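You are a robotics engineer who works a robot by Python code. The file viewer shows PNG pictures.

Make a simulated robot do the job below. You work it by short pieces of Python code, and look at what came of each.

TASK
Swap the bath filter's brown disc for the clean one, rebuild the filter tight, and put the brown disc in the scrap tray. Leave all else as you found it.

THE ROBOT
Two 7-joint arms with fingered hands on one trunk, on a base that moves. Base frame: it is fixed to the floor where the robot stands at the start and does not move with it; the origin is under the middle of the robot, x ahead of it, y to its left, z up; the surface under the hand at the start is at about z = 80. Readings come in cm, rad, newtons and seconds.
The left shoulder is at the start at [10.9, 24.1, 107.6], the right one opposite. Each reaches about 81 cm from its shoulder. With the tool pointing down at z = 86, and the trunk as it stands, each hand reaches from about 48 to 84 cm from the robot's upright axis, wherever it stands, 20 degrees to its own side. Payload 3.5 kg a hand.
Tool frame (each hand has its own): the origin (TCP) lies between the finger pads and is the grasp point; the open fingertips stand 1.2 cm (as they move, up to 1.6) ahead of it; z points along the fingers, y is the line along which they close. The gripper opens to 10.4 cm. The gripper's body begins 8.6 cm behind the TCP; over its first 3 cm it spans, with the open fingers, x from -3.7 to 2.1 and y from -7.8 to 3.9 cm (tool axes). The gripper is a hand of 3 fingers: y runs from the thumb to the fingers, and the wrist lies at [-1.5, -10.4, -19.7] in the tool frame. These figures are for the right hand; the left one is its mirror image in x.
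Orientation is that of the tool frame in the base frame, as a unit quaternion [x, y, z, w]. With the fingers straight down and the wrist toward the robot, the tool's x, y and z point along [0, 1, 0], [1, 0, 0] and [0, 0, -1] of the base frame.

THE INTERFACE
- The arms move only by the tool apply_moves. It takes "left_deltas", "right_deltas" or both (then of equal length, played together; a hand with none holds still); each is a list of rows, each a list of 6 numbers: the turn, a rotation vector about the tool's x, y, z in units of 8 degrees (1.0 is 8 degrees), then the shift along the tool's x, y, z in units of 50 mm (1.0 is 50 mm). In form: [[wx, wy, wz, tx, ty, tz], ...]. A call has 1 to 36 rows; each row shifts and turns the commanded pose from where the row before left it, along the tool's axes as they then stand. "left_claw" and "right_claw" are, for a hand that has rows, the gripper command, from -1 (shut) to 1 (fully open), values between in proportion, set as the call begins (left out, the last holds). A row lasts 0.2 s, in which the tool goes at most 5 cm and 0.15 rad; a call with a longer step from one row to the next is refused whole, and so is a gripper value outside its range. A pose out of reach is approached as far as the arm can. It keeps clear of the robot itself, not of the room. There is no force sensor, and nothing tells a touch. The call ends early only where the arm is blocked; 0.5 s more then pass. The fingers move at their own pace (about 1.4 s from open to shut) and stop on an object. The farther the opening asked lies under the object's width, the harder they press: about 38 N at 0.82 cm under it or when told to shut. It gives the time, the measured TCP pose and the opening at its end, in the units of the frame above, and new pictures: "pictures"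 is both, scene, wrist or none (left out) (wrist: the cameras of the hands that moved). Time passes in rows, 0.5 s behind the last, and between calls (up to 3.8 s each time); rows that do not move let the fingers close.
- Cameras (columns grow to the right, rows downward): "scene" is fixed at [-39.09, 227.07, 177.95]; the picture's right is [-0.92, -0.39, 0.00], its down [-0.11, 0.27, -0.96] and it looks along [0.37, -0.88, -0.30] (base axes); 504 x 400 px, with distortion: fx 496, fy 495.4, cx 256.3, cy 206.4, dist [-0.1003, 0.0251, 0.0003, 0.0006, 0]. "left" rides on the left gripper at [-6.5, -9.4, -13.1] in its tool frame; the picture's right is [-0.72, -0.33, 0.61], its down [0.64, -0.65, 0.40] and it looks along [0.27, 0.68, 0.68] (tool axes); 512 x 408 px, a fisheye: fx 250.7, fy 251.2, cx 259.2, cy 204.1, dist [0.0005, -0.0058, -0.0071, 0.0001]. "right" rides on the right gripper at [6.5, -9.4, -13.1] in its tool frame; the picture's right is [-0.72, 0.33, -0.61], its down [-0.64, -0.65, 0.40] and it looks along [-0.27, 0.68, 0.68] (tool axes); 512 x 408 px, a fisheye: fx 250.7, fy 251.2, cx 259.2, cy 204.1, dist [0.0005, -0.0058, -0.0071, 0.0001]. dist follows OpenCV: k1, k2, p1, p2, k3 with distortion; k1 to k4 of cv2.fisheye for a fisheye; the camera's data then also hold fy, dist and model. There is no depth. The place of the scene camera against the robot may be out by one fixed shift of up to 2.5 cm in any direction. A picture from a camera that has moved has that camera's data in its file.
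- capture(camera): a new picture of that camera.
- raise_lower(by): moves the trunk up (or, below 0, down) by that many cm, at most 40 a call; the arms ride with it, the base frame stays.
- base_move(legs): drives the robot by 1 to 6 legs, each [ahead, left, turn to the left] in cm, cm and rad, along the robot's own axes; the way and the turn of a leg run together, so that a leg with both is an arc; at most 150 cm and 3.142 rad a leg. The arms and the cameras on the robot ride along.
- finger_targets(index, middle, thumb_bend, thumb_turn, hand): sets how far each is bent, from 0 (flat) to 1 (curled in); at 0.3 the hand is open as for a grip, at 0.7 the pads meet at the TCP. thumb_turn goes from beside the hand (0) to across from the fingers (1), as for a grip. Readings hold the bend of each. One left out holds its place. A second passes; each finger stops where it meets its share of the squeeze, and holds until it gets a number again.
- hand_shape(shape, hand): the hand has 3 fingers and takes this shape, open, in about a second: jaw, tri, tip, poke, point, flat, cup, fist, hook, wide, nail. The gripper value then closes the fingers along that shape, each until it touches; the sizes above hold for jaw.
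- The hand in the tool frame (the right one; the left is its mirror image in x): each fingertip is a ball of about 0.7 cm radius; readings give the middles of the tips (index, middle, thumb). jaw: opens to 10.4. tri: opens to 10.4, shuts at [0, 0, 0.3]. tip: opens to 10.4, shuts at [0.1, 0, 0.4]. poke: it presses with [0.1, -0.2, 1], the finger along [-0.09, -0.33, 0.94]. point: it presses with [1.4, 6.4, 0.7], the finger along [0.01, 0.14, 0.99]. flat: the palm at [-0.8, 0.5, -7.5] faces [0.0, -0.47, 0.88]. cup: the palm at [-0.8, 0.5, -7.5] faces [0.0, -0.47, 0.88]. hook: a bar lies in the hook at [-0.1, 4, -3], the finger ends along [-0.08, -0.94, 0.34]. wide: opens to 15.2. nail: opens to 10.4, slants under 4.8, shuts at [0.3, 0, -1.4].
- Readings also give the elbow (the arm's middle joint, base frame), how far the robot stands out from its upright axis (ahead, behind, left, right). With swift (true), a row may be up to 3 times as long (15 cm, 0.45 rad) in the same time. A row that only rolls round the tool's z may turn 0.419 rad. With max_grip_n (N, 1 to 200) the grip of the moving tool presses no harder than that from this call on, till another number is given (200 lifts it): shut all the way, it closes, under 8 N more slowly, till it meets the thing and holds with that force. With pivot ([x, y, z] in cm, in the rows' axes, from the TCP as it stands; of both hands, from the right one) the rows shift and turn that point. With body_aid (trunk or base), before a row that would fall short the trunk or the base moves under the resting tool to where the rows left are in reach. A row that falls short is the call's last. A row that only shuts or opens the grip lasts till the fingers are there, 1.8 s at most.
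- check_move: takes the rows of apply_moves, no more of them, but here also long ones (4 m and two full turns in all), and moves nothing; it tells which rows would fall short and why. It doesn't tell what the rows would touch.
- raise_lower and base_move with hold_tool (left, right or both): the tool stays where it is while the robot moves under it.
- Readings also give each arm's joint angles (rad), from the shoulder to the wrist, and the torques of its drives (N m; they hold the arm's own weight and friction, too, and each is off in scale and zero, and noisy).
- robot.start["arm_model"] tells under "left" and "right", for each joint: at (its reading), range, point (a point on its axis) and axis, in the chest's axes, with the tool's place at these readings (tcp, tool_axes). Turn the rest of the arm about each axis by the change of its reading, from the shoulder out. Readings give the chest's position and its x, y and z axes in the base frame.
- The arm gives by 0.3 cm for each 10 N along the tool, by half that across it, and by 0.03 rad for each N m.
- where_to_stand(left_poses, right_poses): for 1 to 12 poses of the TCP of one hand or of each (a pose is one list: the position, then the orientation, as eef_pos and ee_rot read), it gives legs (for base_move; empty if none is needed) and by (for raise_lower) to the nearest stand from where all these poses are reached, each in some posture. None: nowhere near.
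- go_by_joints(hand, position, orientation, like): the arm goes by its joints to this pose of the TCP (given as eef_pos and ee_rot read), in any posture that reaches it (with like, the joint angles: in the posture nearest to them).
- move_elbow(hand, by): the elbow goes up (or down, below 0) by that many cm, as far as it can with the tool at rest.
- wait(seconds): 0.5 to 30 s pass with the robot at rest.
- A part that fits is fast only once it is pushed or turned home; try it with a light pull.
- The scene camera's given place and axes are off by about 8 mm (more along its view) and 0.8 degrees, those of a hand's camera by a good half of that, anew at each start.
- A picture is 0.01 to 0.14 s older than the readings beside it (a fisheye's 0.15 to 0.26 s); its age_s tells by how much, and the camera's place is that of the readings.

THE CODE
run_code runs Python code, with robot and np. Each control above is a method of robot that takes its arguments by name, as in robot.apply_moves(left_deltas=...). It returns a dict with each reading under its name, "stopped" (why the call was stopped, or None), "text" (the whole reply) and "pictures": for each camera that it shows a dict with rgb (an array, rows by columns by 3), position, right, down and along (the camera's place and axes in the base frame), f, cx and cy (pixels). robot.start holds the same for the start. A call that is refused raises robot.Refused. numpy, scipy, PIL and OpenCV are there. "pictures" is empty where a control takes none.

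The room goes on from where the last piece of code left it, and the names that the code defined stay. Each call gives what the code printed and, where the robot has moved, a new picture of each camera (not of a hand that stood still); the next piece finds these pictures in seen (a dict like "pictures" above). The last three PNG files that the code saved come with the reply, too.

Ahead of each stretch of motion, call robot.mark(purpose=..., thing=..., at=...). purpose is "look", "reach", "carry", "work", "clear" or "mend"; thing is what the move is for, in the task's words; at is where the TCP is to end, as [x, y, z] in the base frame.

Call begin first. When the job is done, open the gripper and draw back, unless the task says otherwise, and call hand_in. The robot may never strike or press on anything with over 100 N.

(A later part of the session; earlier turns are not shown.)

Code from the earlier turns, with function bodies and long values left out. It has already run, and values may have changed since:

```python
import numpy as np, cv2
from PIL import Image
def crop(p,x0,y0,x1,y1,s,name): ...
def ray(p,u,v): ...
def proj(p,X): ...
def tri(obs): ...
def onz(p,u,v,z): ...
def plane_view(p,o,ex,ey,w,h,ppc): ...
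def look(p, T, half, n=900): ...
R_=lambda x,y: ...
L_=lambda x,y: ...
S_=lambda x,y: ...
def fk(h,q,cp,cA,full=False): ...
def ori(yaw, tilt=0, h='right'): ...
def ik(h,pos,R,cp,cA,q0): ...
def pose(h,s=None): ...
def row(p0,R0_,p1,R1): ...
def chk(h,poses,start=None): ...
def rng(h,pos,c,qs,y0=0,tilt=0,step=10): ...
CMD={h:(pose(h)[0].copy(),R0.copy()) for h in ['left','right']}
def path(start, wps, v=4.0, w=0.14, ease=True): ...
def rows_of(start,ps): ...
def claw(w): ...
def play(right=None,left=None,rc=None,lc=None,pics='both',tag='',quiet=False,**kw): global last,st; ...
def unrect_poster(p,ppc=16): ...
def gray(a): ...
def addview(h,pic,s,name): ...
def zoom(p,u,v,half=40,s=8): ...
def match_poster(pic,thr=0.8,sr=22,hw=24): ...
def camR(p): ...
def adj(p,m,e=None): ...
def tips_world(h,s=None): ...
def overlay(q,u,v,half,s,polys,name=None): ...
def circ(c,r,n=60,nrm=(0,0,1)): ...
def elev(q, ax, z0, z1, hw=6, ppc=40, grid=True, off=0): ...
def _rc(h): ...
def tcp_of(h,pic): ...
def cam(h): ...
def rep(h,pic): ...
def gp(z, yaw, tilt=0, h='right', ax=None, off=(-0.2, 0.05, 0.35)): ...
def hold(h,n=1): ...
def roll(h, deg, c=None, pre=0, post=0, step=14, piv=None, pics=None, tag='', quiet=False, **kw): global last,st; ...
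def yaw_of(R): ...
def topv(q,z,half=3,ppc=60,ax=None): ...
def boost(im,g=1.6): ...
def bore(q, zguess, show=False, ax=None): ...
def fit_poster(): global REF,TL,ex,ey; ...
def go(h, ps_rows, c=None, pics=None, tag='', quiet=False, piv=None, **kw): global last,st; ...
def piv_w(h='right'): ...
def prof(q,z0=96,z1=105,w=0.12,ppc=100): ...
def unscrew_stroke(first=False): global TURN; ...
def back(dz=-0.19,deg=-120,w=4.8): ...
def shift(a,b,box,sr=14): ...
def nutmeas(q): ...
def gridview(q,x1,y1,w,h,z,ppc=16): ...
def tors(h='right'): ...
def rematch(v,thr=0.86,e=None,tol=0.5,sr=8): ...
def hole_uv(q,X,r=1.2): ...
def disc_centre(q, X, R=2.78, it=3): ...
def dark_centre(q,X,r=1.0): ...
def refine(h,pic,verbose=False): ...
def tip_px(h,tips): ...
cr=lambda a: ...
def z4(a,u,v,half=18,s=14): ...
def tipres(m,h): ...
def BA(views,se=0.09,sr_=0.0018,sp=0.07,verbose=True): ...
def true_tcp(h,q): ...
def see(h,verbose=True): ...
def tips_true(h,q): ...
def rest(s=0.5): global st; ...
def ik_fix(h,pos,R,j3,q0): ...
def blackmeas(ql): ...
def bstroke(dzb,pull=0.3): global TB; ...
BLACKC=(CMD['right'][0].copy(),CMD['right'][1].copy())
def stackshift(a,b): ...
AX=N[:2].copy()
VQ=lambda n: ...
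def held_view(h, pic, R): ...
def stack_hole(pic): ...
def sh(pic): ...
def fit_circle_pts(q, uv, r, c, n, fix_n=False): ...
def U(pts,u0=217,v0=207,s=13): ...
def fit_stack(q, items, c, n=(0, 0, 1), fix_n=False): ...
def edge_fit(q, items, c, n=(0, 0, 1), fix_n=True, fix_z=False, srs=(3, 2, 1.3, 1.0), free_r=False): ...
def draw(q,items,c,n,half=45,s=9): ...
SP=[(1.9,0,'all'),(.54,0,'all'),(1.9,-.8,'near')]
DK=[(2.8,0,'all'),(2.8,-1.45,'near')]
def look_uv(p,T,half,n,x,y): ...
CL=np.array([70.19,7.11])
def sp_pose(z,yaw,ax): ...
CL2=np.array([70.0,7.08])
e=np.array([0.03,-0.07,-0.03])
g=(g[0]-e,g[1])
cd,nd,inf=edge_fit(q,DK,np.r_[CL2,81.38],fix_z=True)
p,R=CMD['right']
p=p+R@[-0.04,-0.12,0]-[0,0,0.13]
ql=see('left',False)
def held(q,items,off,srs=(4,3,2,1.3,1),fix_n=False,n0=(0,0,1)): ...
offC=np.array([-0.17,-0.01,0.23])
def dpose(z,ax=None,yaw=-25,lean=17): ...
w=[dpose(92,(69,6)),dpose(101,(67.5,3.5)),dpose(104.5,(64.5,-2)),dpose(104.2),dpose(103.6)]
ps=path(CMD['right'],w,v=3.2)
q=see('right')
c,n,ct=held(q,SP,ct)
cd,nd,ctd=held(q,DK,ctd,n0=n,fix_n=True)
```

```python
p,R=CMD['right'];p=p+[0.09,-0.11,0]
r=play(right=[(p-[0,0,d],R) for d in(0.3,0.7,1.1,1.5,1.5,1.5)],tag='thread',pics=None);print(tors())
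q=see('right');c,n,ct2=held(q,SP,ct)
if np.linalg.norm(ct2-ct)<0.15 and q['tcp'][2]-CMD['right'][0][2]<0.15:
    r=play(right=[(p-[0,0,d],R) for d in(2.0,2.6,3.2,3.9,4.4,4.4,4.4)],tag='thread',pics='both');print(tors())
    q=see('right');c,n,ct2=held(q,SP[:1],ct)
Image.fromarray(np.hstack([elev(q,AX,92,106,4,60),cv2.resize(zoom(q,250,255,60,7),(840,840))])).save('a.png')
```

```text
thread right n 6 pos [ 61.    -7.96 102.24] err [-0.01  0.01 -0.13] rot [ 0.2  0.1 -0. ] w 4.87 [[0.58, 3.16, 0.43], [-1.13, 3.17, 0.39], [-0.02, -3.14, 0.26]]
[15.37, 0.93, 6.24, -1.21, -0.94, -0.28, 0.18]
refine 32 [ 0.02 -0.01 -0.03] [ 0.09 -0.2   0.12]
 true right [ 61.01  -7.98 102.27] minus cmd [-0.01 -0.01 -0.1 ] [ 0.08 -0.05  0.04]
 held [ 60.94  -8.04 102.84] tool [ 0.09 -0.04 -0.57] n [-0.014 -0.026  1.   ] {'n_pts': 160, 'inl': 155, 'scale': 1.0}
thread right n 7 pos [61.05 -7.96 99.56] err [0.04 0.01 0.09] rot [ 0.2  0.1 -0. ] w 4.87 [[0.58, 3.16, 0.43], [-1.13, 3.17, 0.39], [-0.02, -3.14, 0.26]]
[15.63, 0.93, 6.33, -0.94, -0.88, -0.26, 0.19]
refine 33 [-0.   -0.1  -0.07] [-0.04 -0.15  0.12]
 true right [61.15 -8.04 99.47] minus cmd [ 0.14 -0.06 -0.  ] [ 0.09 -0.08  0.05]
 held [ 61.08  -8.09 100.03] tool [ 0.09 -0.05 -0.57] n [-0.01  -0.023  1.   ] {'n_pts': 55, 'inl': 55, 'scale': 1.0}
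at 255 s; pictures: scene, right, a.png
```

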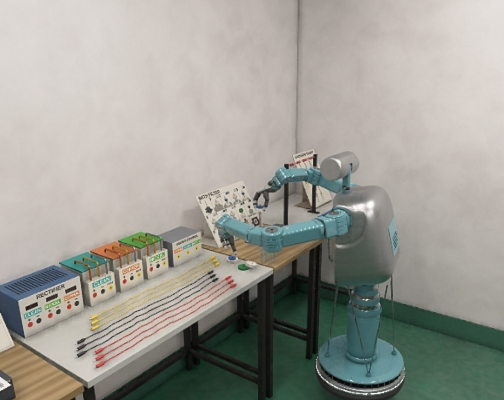

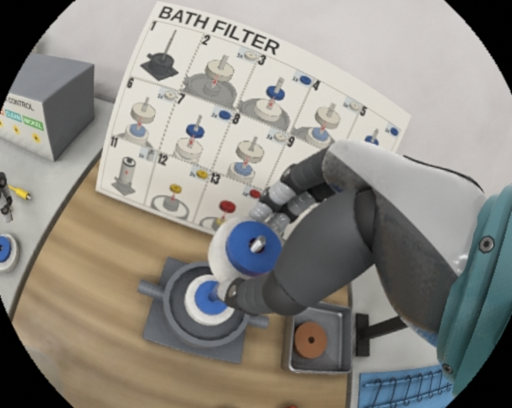

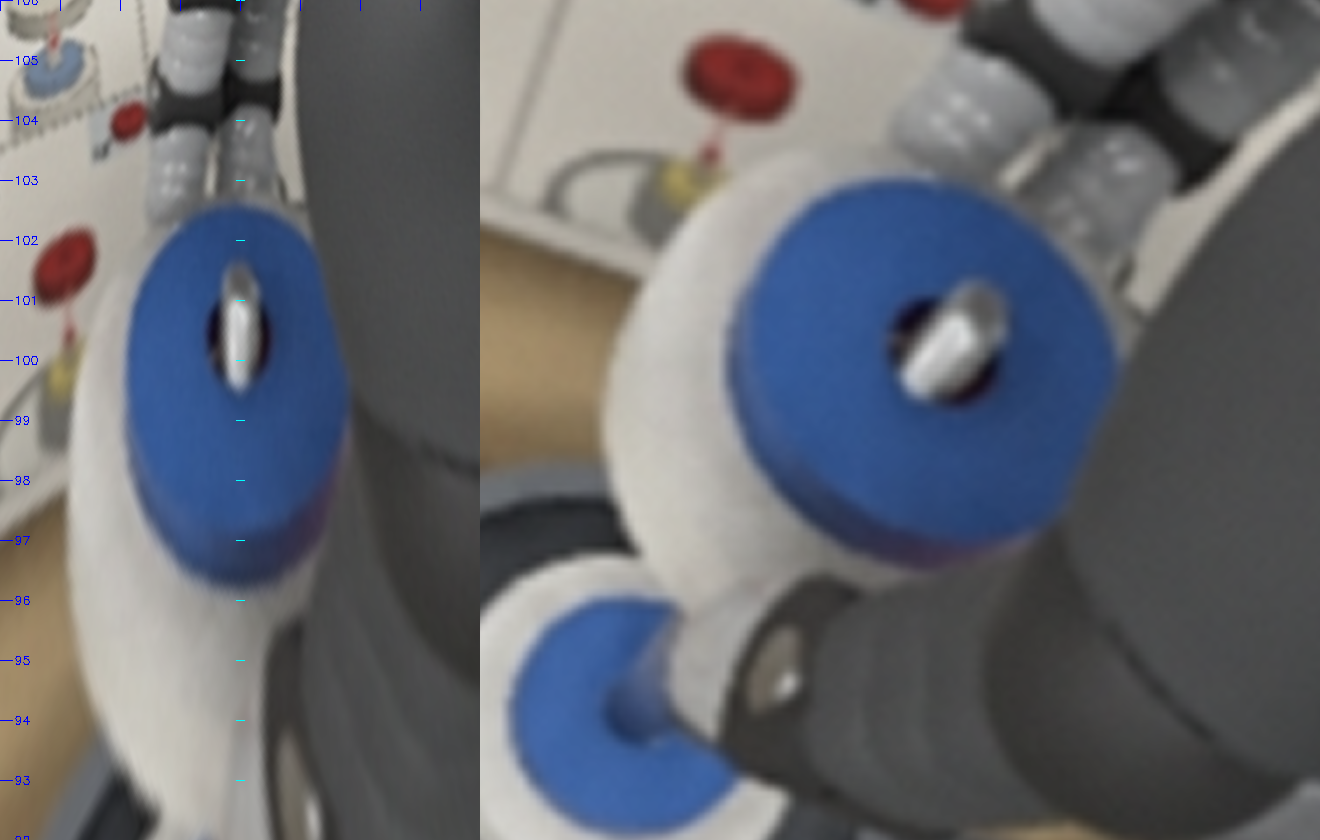

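```python
p,R=CMD['right'];p=p+[-0.19,0.13,0]
r=play(right=[(p-[0,0,d],R) for d in(0.3,0.8,0.8,0.8)],tag='centre',pics=None);print(tors())
q=see('right');c,n,ct2=held(q,SP[:1],ct)
d=np.r_[AX+[0.0,0.02]-c[:2],0];print(d);p=CMD['right'][0]+np.clip(d,-.15,.15)*0.8
r=play(right=[(p-[0,0,d],R) for d in(0.25,0.5,0.8,1.2,1.2,1.2)],tag='step',pics=None);print(tors())
q=see('right');c,n,ct2=held(q,SP[:1],ct)
if np.linalg.norm(ct2-ct)<0.2 and q['tcp'][2]-CMD['right'][0][2]<0.2:
    r=play(right=[(p-[0,0,d],R) for d in(1.7,2.3,2.9,3.6,4.4,5,5,5)],tag='down',pics='both');print(tors())
    q=see('right');c,n,ct2=held(q,SP[:1],ct)
Image.fromarray(np.hstack([elev(q,AX,88,104,5,52),cv2.resize(zoom(q,280,220,90,5),(832,832))])).save('a.png')
```

```text
centre right n 4 pos [60.91 -7.96 98.65] err [ 0.09 -0.12 -0.02] rot [0.2 0.2 0. ] w 4.87 [[0.58, 3.16, 0.43], [-1.13, 3.17, 0.39], [-0.02, -3.14, 0.26]]
[15.88, 0.07, 6.38, -1.17, -0.96, -0.27, 0.12]
refine 33 [-0.08 -0.11 -0.03] [-0.02 -0.18  0.12]
 true right [60.92 -7.87 98.59] minus cmd [ 0.1  -0.03 -0.08] [ 0.1  -0.02  0.03]
 held [60.89 -7.95 99.09] tool [ 0.06  0.   -0.5 ] n [-0.022 -0.021  1.   ] {'n_pts': 53, 'inl': 51, 'scale': 1.0}
[-0.01305282  0.02831214  0.        ]
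step right n 6 pos [60.9  -7.83 97.48] err [ 0.09 -0.01  0.01] rot [ 0.2  0.1 -0. ] w 4.86 [[0.58, 3.16, 0.43], [-1.13, 3.17, 0.39], [-0.02, -3.14, 0.26]]
[15.13, -0.06, 6.12, -1.03, -0.91, -0.26, 0.15]
refine 33 [-0.05 -0.05  0.02] [ 0.01 -0.21  0.02]
 true right [60.9  -7.9  97.54] minus cmd [ 0.08 -0.08  0.07] [ 0.12 -0.16  0.05]
 held [60.83 -8.   98.08] tool [ 0.04 -0.02 -0.55] n [-0.025 -0.047  0.999] {'n_pts': 52, 'inl': 49, 'scale': 1.0}
down right n 8 pos [60.89 -7.81 93.71] err [0.08 0.01 0.04] rot [0.3 0.1 0. ] w 4.88 [[0.68, 3.08, 0.42], [-1.13, 3.17, 0.39], [0.06, -3.2, 0.3]]
[14.52, 0.83, 5.78, -0.58, -0.24, 0.02, 0.0]
refine 31 [ 0.02 -0.05  0.03] [-0.06 -0.1   0.11]
 true right [60.89 -7.86 93.6 ] minus cmd [ 0.07 -0.04 -0.07] [ 0.16 -0.04  0.07]
 held [60.76 -7.81 94.17] tool [ 0.16 -0.14 -0.55] n [-0.189  0.092  0.978] {'n_pts': 59, 'inl': 53, 'scale': 1.0}
at 258 s; pictures: scene, right, a.png
```

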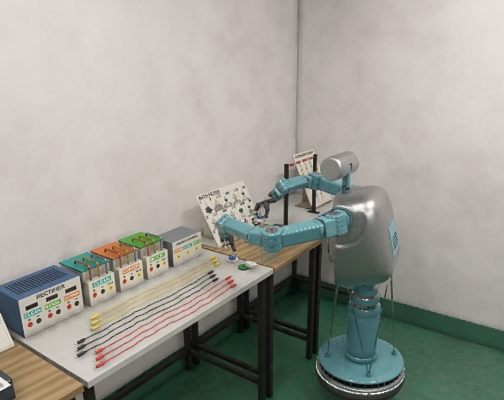

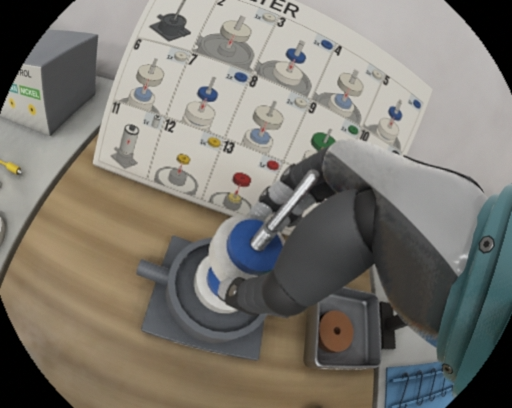

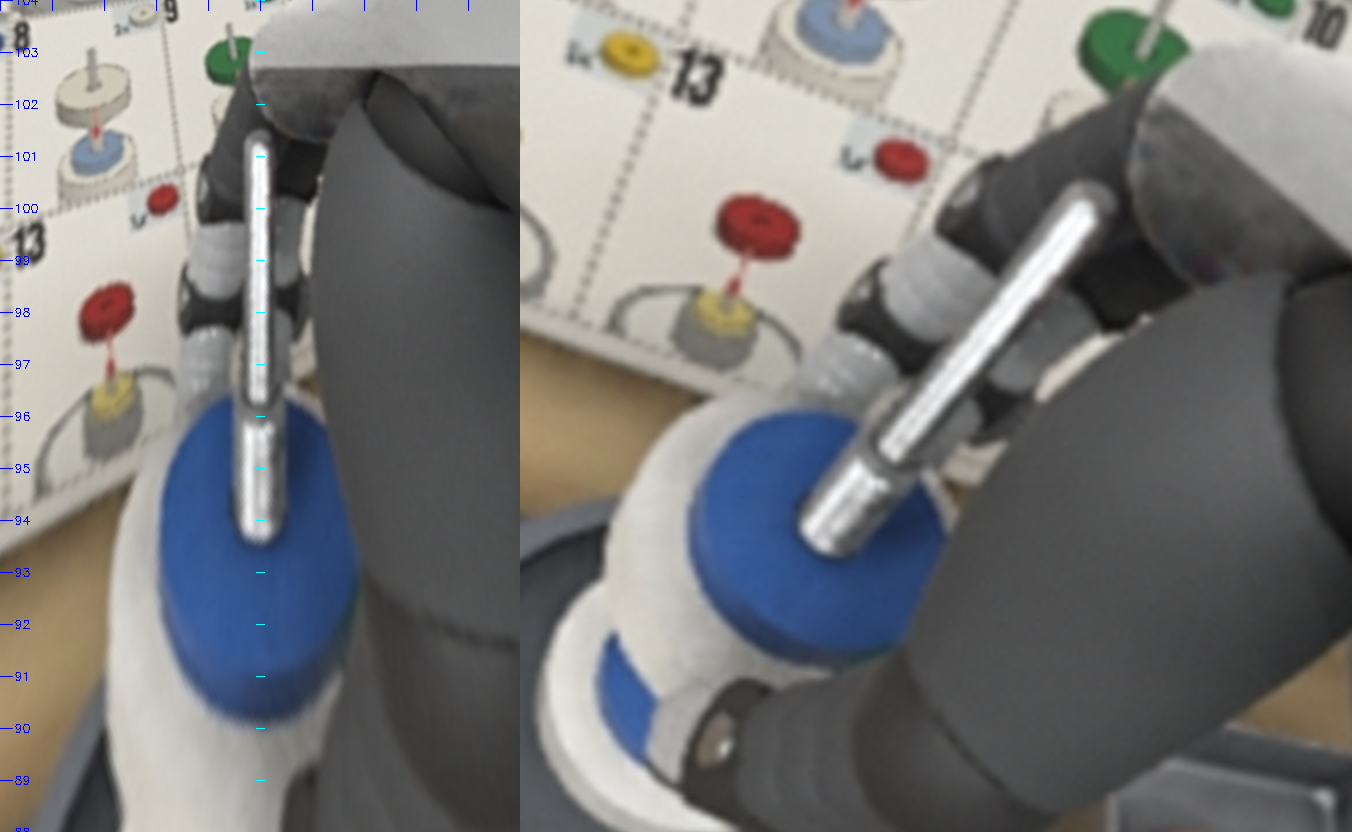

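```python
SP2=[SP[0],SP[2]]
c,n,_=held(q,SP2,ct);c1,n1,_=held(q,SP2,ct,fix_n=True);cd,nd,_=held(q,DK,ctd,fix_n=True)
Image.fromarray(np.hstack([draw(q,SP2,c1,n1,50,8),draw(q,DK,cd,nd,50,8)])).save('a.png')
```

```text
held [60.82 -7.86 94.05] tool [ 0.11 -0.06 -0.44] n [-0.214  0.11   0.971] {'n_pts': 71, 'inl': 64, 'scale': 1.0}
 held [60.95 -7.98 94.19] tool [ 0.1   0.11 -0.59] n [0. 0. 1.] {'n_pts': 81, 'inl': 76, 'scale': 1.0}
 held [61.29 -8.09 92.66] tool [-0.31  0.46  0.88] n [0. 0. 1.] {'n_pts': 42, 'inl': 32, 'scale': 1.0}
at 258 s; pictures: a.png
```

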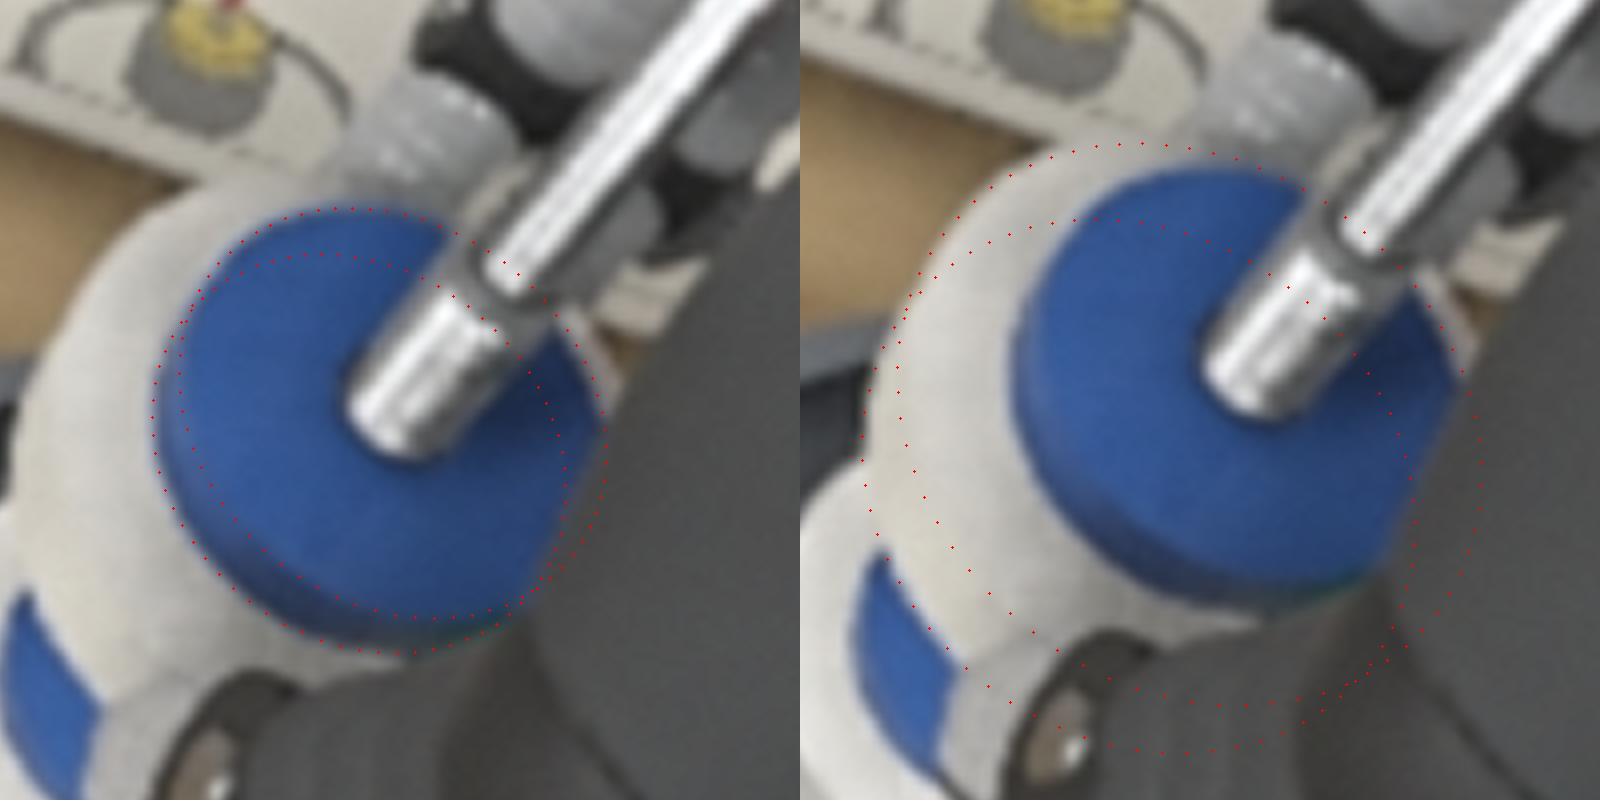

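```python
p,R=CMD['right']
r=play(right=[(p-[0,0,d],R) for d in(0.5,1.2,2.0,2.0,2.0)],tag='down',pics=None);print(tors())
q=see('right');qm=q
if q['tcp'][2]-CMD['right'][0][2]<0.15 and np.abs((q['tcp']-CMD['right'][0])[:2]).max()<0.25:
    r=play(right=[(p-[0,0,d],R) for d in(2.6,3.3,3.8,4.15,4.15,4.15)],tag='seat',pics='both');print(tors())
    q=see('right')
c1,n1,_=held(q,SP2,ct,fix_n=True)
Image.fromarray(np.hstack([elev(qm,AX,84,104,5,45),elev(q,AX,84,104,5,45)])).save('a.png')
ql=see('left',False);Image.fromarray(elev(ql,AX,83,96,6,60)).save('b.png')
```

```text
down right n 5 pos [60.86 -7.8  91.76] err [0.05 0.02 0.09] rot [ 0.2 -0.  -0. ] w 4.88 [[0.68, 3.08, 0.42], [-1.13, 3.17, 0.39], [0.06, -3.2, 0.3]]
[13.72, 0.8, 5.19, -0.01, -0.11, 0.0, 0.06]
refine 29 [0.03 0.03 0.03] [-0.06 -0.05  0.13]
 true right [60.87 -7.86 91.73] minus cmd [ 0.05 -0.04  0.06] [ 0.14 -0.12  0.07]
seat right n 6 pos [60.86 -7.81 89.65] err [0.05 0.01 0.13] rot [ 0.2 -0.  -0. ] w 4.88 [[0.68, 3.08, 0.42], [-1.13, 3.17, 0.39], [0.06, -3.2, 0.3]]
[14.07, 0.95, 5.52, 0.06, 0.13, 0.03, -0.01]
refine 27 [ 0.13 -0.04  0.03] [ 0.   -0.07  0.07]
 true right [60.87 -7.84 89.68] minus cmd [ 0.06 -0.02  0.17] [ 0.11 -0.11  0.07]
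 held [60.97 -7.97 90.24] tool [ 0.09  0.15 -0.55] n [0. 0. 1.] {'n_pts': 78, 'inl': 74, 'scale': 1.0}
at 261 s; pictures: scene, right, a.png, b.png
```

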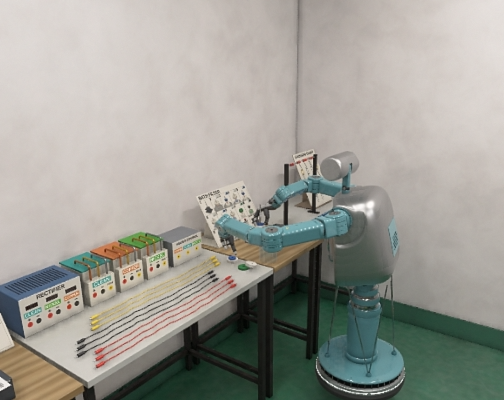

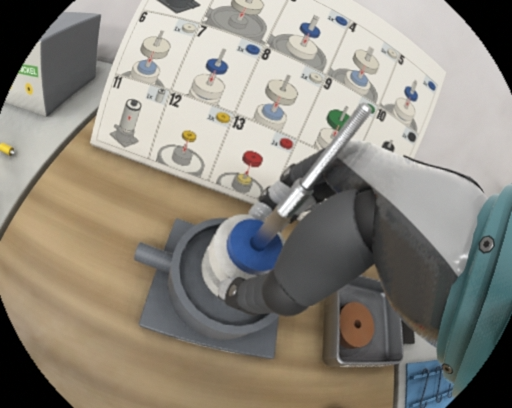

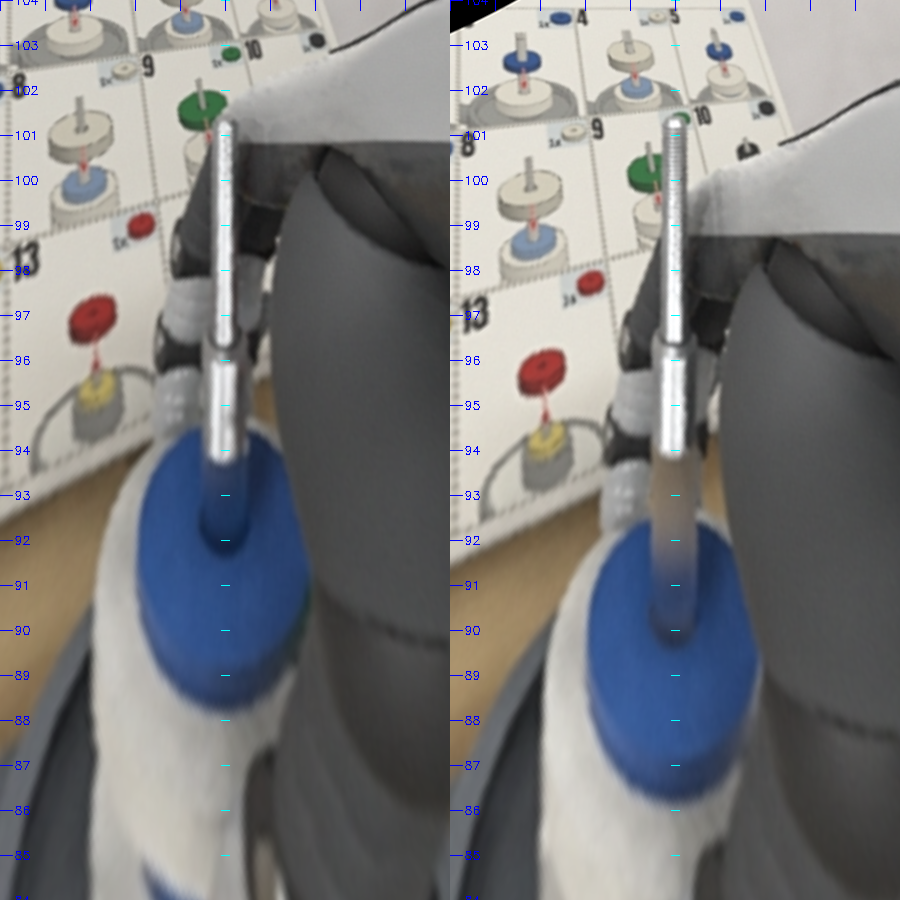

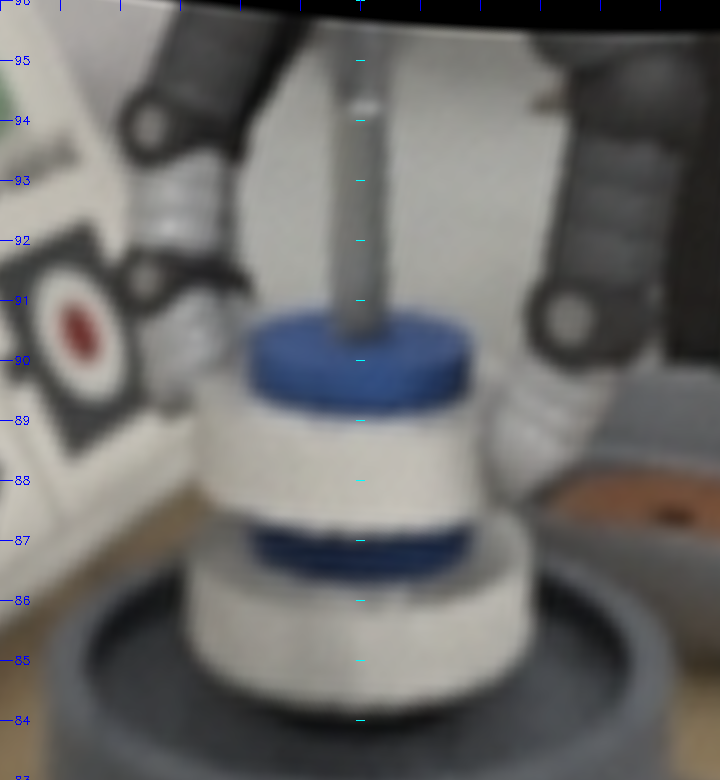

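```python
p,R=CMD['right']
r=play(right=[(p-[0,0,0.28],R)]*2,tag='home',pics=None);print(tors())
robot.mark(purpose='clear',thing='clean disc',at=[46,-11,85])
p,R=CMD['right']
w=[(p-4*R[:,2]-0.5*R[:,0],R),(np.array([55.5,-14,96]),ori(-15,13)),(np.array([48,-12.5,92]),ori(5,3)),(BLACKC[0]+[0,0,3.6],BLACKC[1])]
ps=hold('right',2)+path(CMD['right'],w,v=3.5)
r=play(right=ps+ps[-1:],rc=claw(7.2),tag='clear')
q=see('right');ql=see('left')
Image.fromarray(np.hstack([elev(q,AX,83,103,4.5,45),elev(VQ('r11'),AX,83,103,4.5,45)])).save('a.png')
cl,nl,inf=edge_fit(ql,SP,[63.1,23.05,82.2],fix_z=True);print('L spacer',cl,inf)
cd,nd,inf=edge_fit(ql,DK,[63.0,22.9,81.4],fix_z=True);print('L disc',cd,inf)
print(edge_fit(ql,SP,cl),edge_fit(ql,DK,cd))
```

```text
home right n 2 pos [60.92 -7.85 89.32] err [ 0.11 -0.03  0.08] rot [ 0.2  0.1 -0. ] w 4.88 [[0.68, 3.08, 0.42], [-1.13, 3.17, 0.39], [-0.03, -3.16, 0.24]]
[14.46, 0.9, 5.45, -0.04, -0.31, -0.11, 0.12]
clear right n 13 pos [ 45.94 -10.91  84.59] err [-0.06  0.09 -0.16] rot [ 0.2  0.1 -0.2] w 7.12 [[0.68, 4.38, 0.43], [-1.03, 4.32, 0.47], [0.07, -4.27, 0.32]]
refine 31 [ 0.1  -0.03 -0.  ] [0.02 0.05 0.13]
 true right [ 46.11 -10.86  84.47] minus cmd [ 0.11  0.14 -0.28] [ 0.02 -0.02 -0.12]
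refine 32 [0.12 0.02 0.  ] [0.09 0.01 0.01]
 true left [63.37 23.73 86.53] minus cmd [ 0.16 -0.24  0.14] [0.11 0.11 0.01]
L spacer [63.1286594  23.07003468 82.2       ] {'n_pts': 160, 'inl': 138, 'scale': 1.0}
L disc [63.02557054 22.92686864 81.4       ] {'n_pts': 77, 'inl': 72, 'scale': 1.0}
(array([63.26336468, 22.98704203, 81.90527891]), array([0., 0., 1.]), {'n_pts': 160, 'inl': 150, 'scale': 1.0}) (array([63.02941914, 22.92008233, 81.38630536]), array([0., 0., 1.]), {'n_pts': 78, 'inl': 71, 'scale': 1.0})
at 265 s; pictures: scene, right, a.png
```

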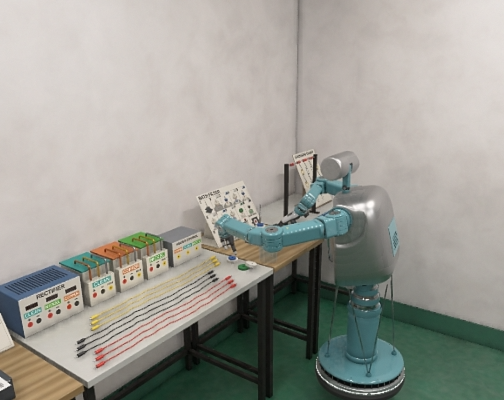

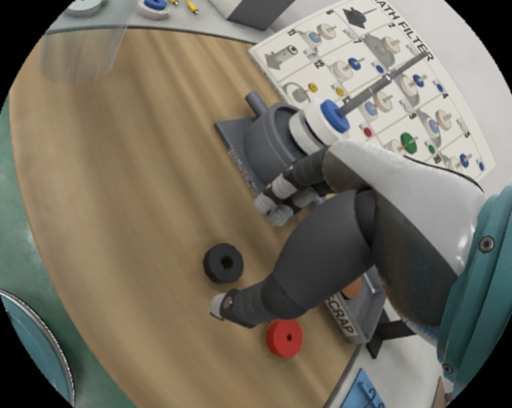

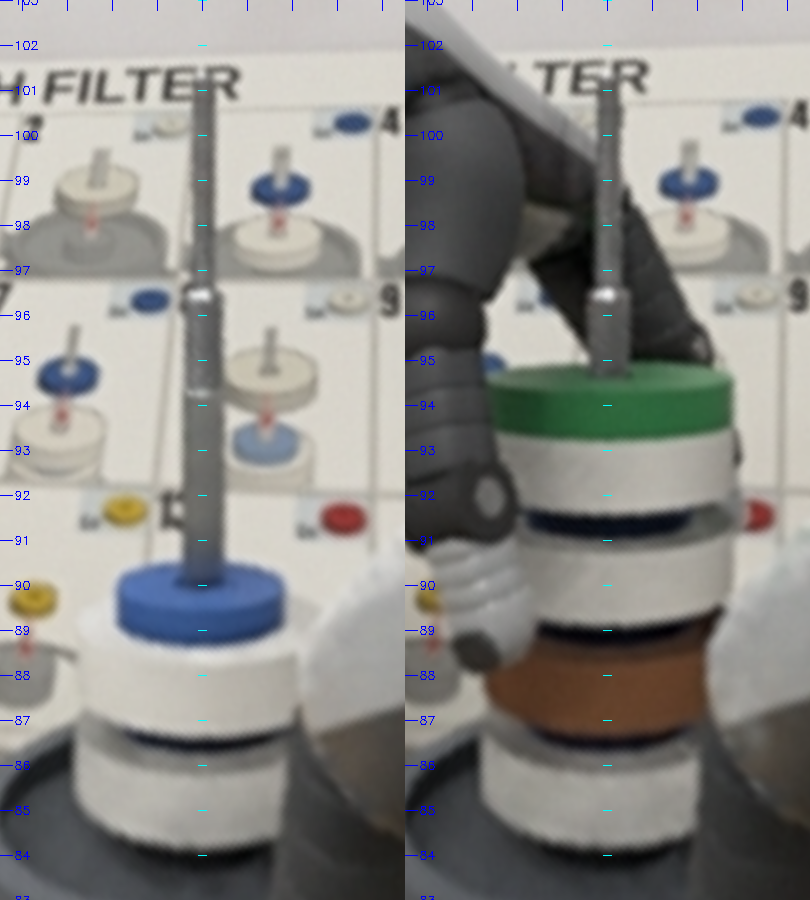

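```python
D3=cd.copy();e=ql['tcp']-CMD['left'][0]
robot.mark(purpose='reach',thing='third white disc, with its spacer',at=gp(81.1,-40,17,'left',ax=D3[:2])[0].round(1).tolist())
g=gp(81.12,-40,17,'left',ax=D3[:2],off=(-0.15,0.03,0.36));g=(g[0]-e*[1,1,0.3],g[1])
ps=[(g[0]-d*g[1][:,2],g[1]) for d in(4.4,3.0,1.7,0.7,0.2,0,0,0)]
r=play(left=ps,lc=claw(7.0),tag='d3 pre',pics=None);print(tors('left'))
ql=see('left');print(tips_true('left',ql).round(2))
cd,nd,inf=edge_fit(ql,DK,D3,fix_z=True);t3=ql['R'].T@(cd-[0,0,.28]-ql['tcp']);print(cd,t3,inf)
Image.fromarray(draw(ql,DK,cd,nd,60,7)).save('a.png')
```

```text
d3 pre left n 8 pos [62.74 23.14 81.65] err [-0.08 -0.02  0.18] rot [ 0.  -0.2 -0. ] w 7.16 [[-0.64, 4.2, 0.38], [1.13, 4.15, 0.37], [0.03, -4.27, 0.26]]
[10.7, 1.05, 5.23, 0.33, 0.27, 0.39, 0.11]
refine 22 [-0.04  0.06  0.05] [ 0.09  0.15 -0.09]
 true left [63.05 23.14 81.59] minus cmd [ 0.23 -0.02  0.12] [ 0.08 -0.17  0.03]
[[65.81 19.89 81.42]
 [66.86 21.22 80.91]
 [59.75 25.85 81.33]]
[63.02518273 22.93968321 81.4       ] [-0.02928802  0.11006941  0.49890369] {'n_pts': 62, 'inl': 54, 'scale': 1.0}
at 267 s; pictures: scene, left, a.png
```

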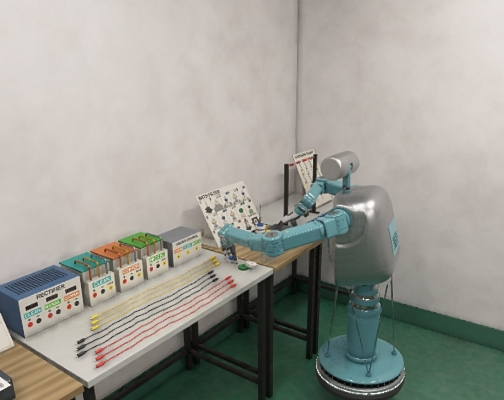

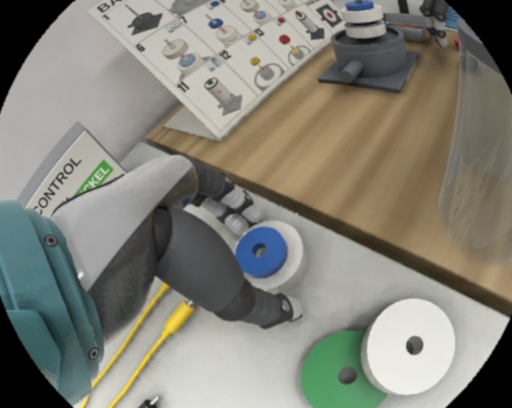

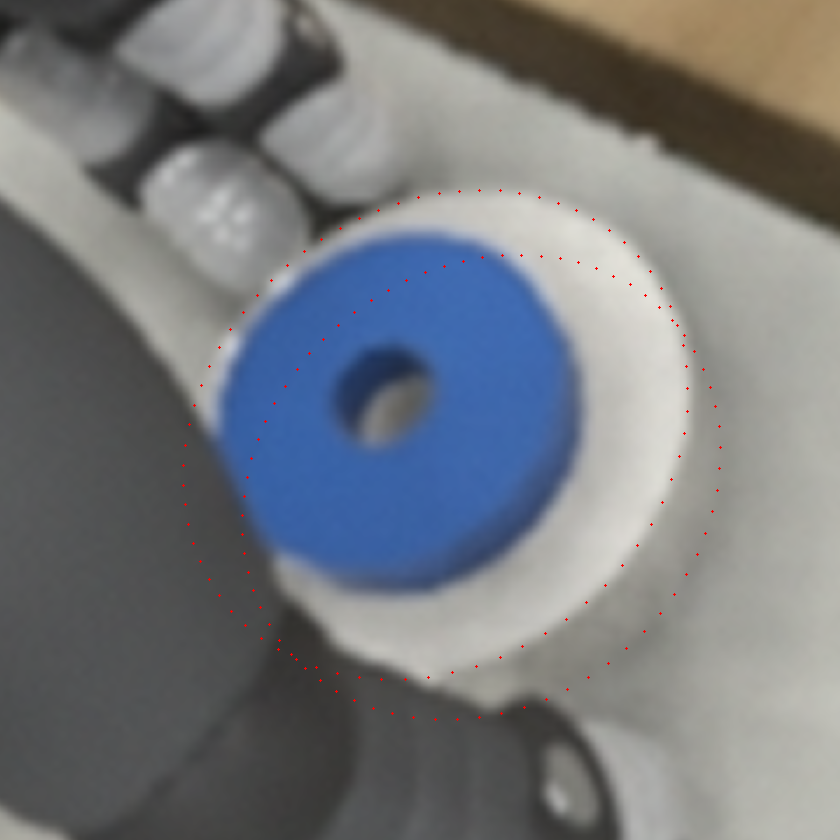

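```python
p,R=CMD['left'];xh=R[:,0]*[1,1,0];xh/=np.linalg.norm(xh);p=p-0.2*xh+0.06*R[:,1]+[0,0,0.04]
r=play(left=[(p,R)]*7,lc=-1,tag='grip d3',pics=None,max_grip_n=10);print(tors('left'))
robot.mark(purpose='carry',thing='third white disc with its spacer: onto the rod',at=gp(91.1,-30,17,'left')[0].round(1).tolist())
r=play(left=[(p+[0,0,d],R) for d in(0.5,1.3,2.3,3,3,3)],tag='lift',pics='both');print(tors('left'))
ql=see('left')
c,n,cts=held(ql,SP,[0.05,0,-0.55]);cd,nd,ctd=held(ql,DK,[0.15,0,0.2],n0=n,fix_n=True)
Image.fromarray(np.hstack([draw(ql,SP,c,n,50,8),draw(ql,DK,cd,nd,50,8)])).save('a.png')
```

```text
grip d3 left n 7 pos [62.96 22.83 81.56] err [ 0.22 -0.14  0.05] rot [-0.1 -0.3  0.1] w 4.74 [[-0.57, 2.96, 0.36], [1.01, 2.99, 0.39], [0.01, -3.36, 0.28]]
[10.71, 1.06, 5.24, -0.4, 0.03, 0.15, 0.07]
lift left n 6 pos [62.81 22.79 84.58] err [ 0.07 -0.18  0.07] rot [-0.  -0.1  0. ] w 4.69 [[-0.64, 2.94, 0.46], [1.17, 2.84, 0.4], [-0.05, -3.4, 0.32]]
[12.99, 0.02, 6.37, -0.51, 0.41, 0.55, 0.05]
refine 30 [ 0.03  0.06 -0.02] [0.11 0.07 0.03]
 true left [62.89 22.93 84.54] minus cmd [ 0.15 -0.04  0.03] [ 0.17 -0.09  0.03]
 held [63.04 23.26 84.81] tool [ 0.25 -0.09 -0.36] n [0.007 0.021 1.   ] {'n_pts': 148, 'inl': 142, 'scale': 1.0}
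 held [62.97 22.99 83.7 ] tool [0.34 0.02 0.77] n [0.007 0.021 1.   ] {'n_pts': 56, 'inl': 48, 'scale': 1.0}
at 270 s; pictures: scene, left, a.png
```

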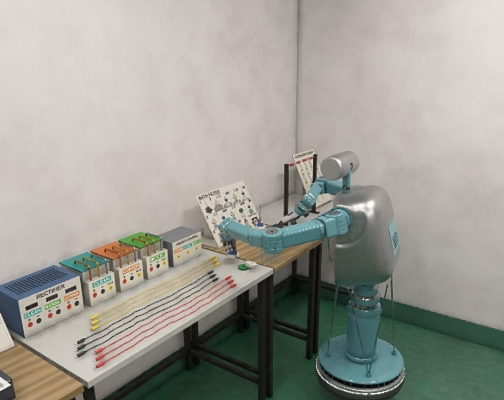

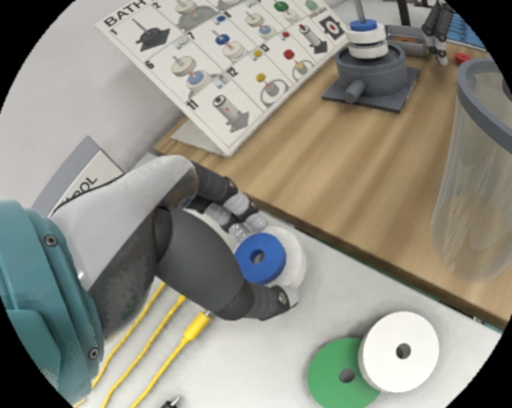

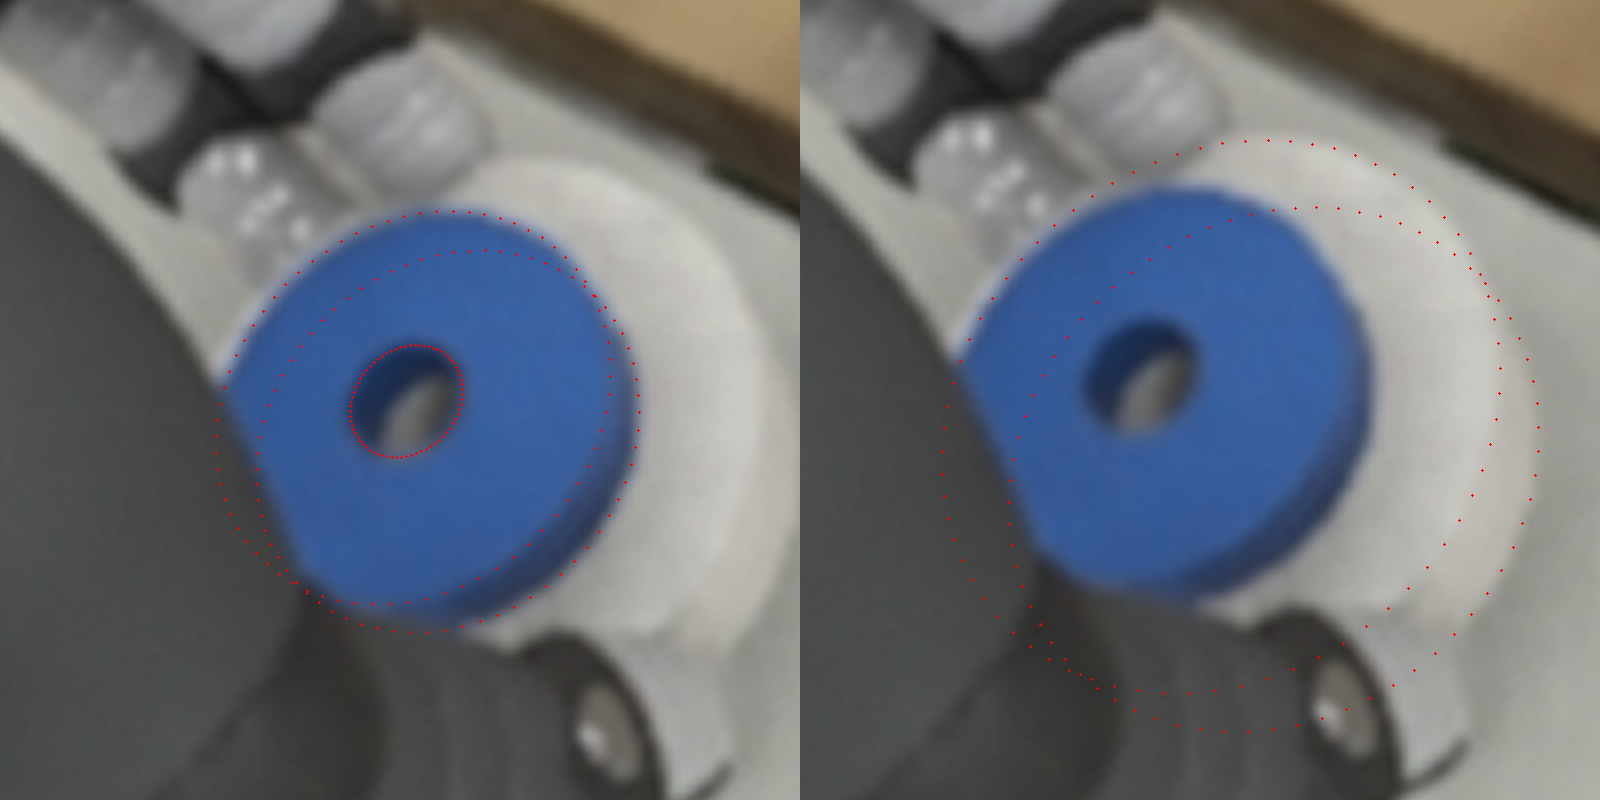

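```python
def heldz(q,items,dz,off_xy):
    c,n,inf=edge_fit(q,items,np.r_[off_xy,q['tcp'][2]+dz],fix_z=True);ct=q['R'].T@(c-q['tcp']);print(' heldz',c.round(2),'tool',ct.round(2),inf);return c,ct
c,cts=heldz(ql,SP,0.6,c[:2]);cd,ctd=heldz(ql,DK,-0.2,cd[:2])
mid=(c+cd)/2;mid[2]=cd[2];offD=ql['R'].T@(mid-ql['tcp'])*[-1,1,1];print(offD)
def lpose(z,ax=None,yaw=-30,lean=17): return gp(z,yaw,lean,'left',ax=ax,off=offD)
w=[lpose(93,(63,21.5),-38),lpose(102,(62.5,12),-34),lpose(104.5,(61.5,0),-31),lpose(104.3),lpose(103.7)]
ps=path(CMD['left'],w,v=3.2)
r=play(left=ps+ps[-1:]*2,tag='d3 over');print(tors('left'))
ql=see('left');q=see('right',False)
c,_=heldz(ql,SP,0.6,(ql['tcp']+ql['R']@cts)[:2]);cd,_=heldz(ql,DK,-0.2,(ql['tcp']+ql['R']@ctd)[:2]);print(AX)
print(edge_fit(ql,SP[:1],np.r_[AX,90.05],fix_z=True))
Image.fromarray(np.hstack([elev(q,AX,97,107,4,90),elev(ql,AX,80,110,5,30)])).save('a.png')
```

```text
heldz [62.85 23.35 85.14] tool [ 0.11 -0.3  -0.66] {'n_pts': 143, 'inl': 130, 'scale': 1.0}
 heldz [62.72 23.22 84.34] tool [ 0.17 -0.32  0.16] {'n_pts': 52, 'inl': 49, 'scale': 1.0}
[-0.25481996 -0.31024407  0.13214416]
d3 over left n 17 pos [ 61.19  -8.47 103.96] err [ 0.15 -0.19  0.06] rot [-0.   0.2 -0.2] w 4.68 [[-0.64, 2.94, 0.46], [1.17, 2.84, 0.4], [-0.05, -3.4, 0.32]]
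[12.78, 0.82, 5.67, -1.86, -0.23, 0.87, 0.12]
refine 17 [-0.09  0.08 -0.02] [ 0.15  0.14 -0.13]
 true left [ 61.2   -8.31 103.91] minus cmd [ 0.15 -0.03  0.01] [ 0.09  0.33 -0.18]
 heldz [ 61.11  -7.89 104.51] tool [ 0.13 -0.29 -0.66] {'n_pts': 142, 'inl': 126, 'scale': 1.0}
 heldz [ 60.97  -8.05 103.71] tool [ 0.17 -0.32  0.16] {'n_pts': 39, 'inl': 35, 'scale': 1.0}
[60.87479287 -7.94481353]
(array([60.71636173, -7.84031823, 90.05      ]), array([0., 0., 1.]), {'n_pts': 61, 'inl': 44, 'scale': 1.0})
at 274 s; pictures: scene, left, a.png
```

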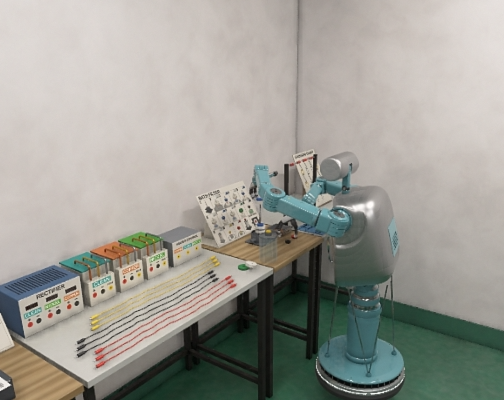

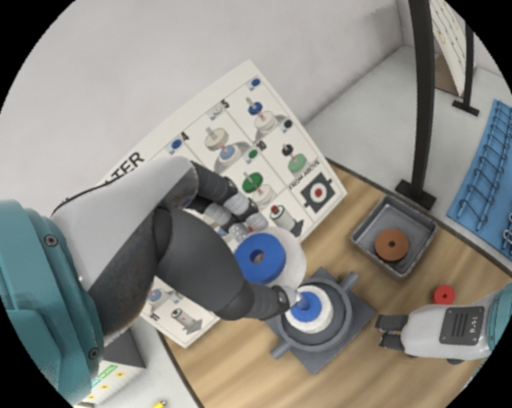

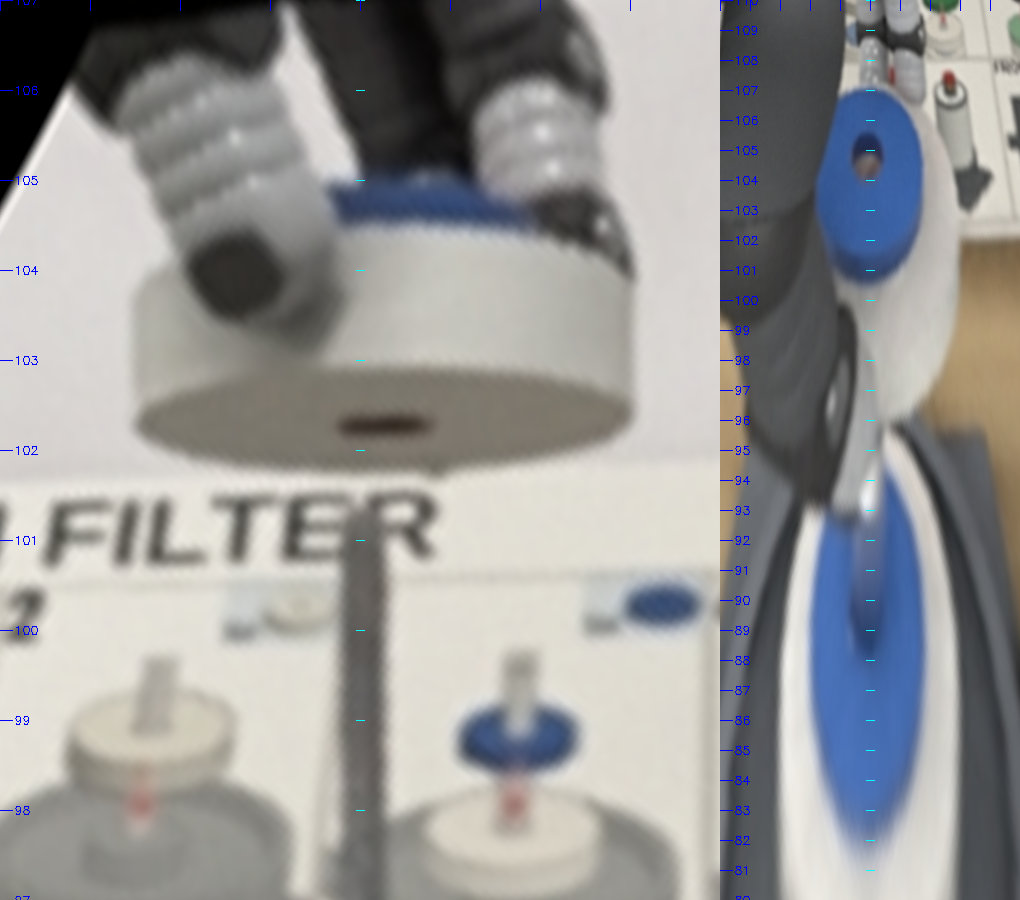

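```python
p,R=CMD['left'];p=p+[-0.32,0.17,-0.5]
r=play(left=[(p,R)]*3,tag='align',pics=None)
ql=see('left');q=see('right',False)
c,_=heldz(ql,SP,0.6,(ql['tcp']+ql['R']@cts)[:2]);cd,_=heldz(ql,DK,-0.2,(ql['tcp']+ql['R']@ctd)[:2])
print(edge_fit(ql,SP[:1],np.r_[AX,90.05],fix_z=True))
Image.fromarray(elev(q,AX,98,106,4,110)).save('a.png')
```

```text
align left n 3 pos [ 60.88  -8.24 103.47] err [ 0.16 -0.13  0.07] rot [-0.1  0.1 -0.2] w 4.68 [[-0.64, 2.94, 0.46], [1.17, 2.84, 0.4], [-0.05, -3.4, 0.32]]
refine 17 [ 0.01  0.1  -0.23] [ 0.09  0.18 -0.07]
 true left [ 60.99  -8.18 103.3 ] minus cmd [ 0.27 -0.07 -0.11] [ 0.03  0.31 -0.16]
 heldz [ 60.9   -7.76 103.9 ] tool [ 0.13 -0.29 -0.67] {'n_pts': 142, 'inl': 122, 'scale': 1.0}
 heldz [ 60.77  -7.92 103.1 ] tool [ 0.16 -0.32  0.16] {'n_pts': 39, 'inl': 35, 'scale': 1.0}
(array([60.68582314, -7.82577814, 90.05      ]), array([0., 0., 1.]), {'n_pts': 58, 'inl': 43, 'scale': 1.0})
at 275 s; pictures: scene, left, a.png
```

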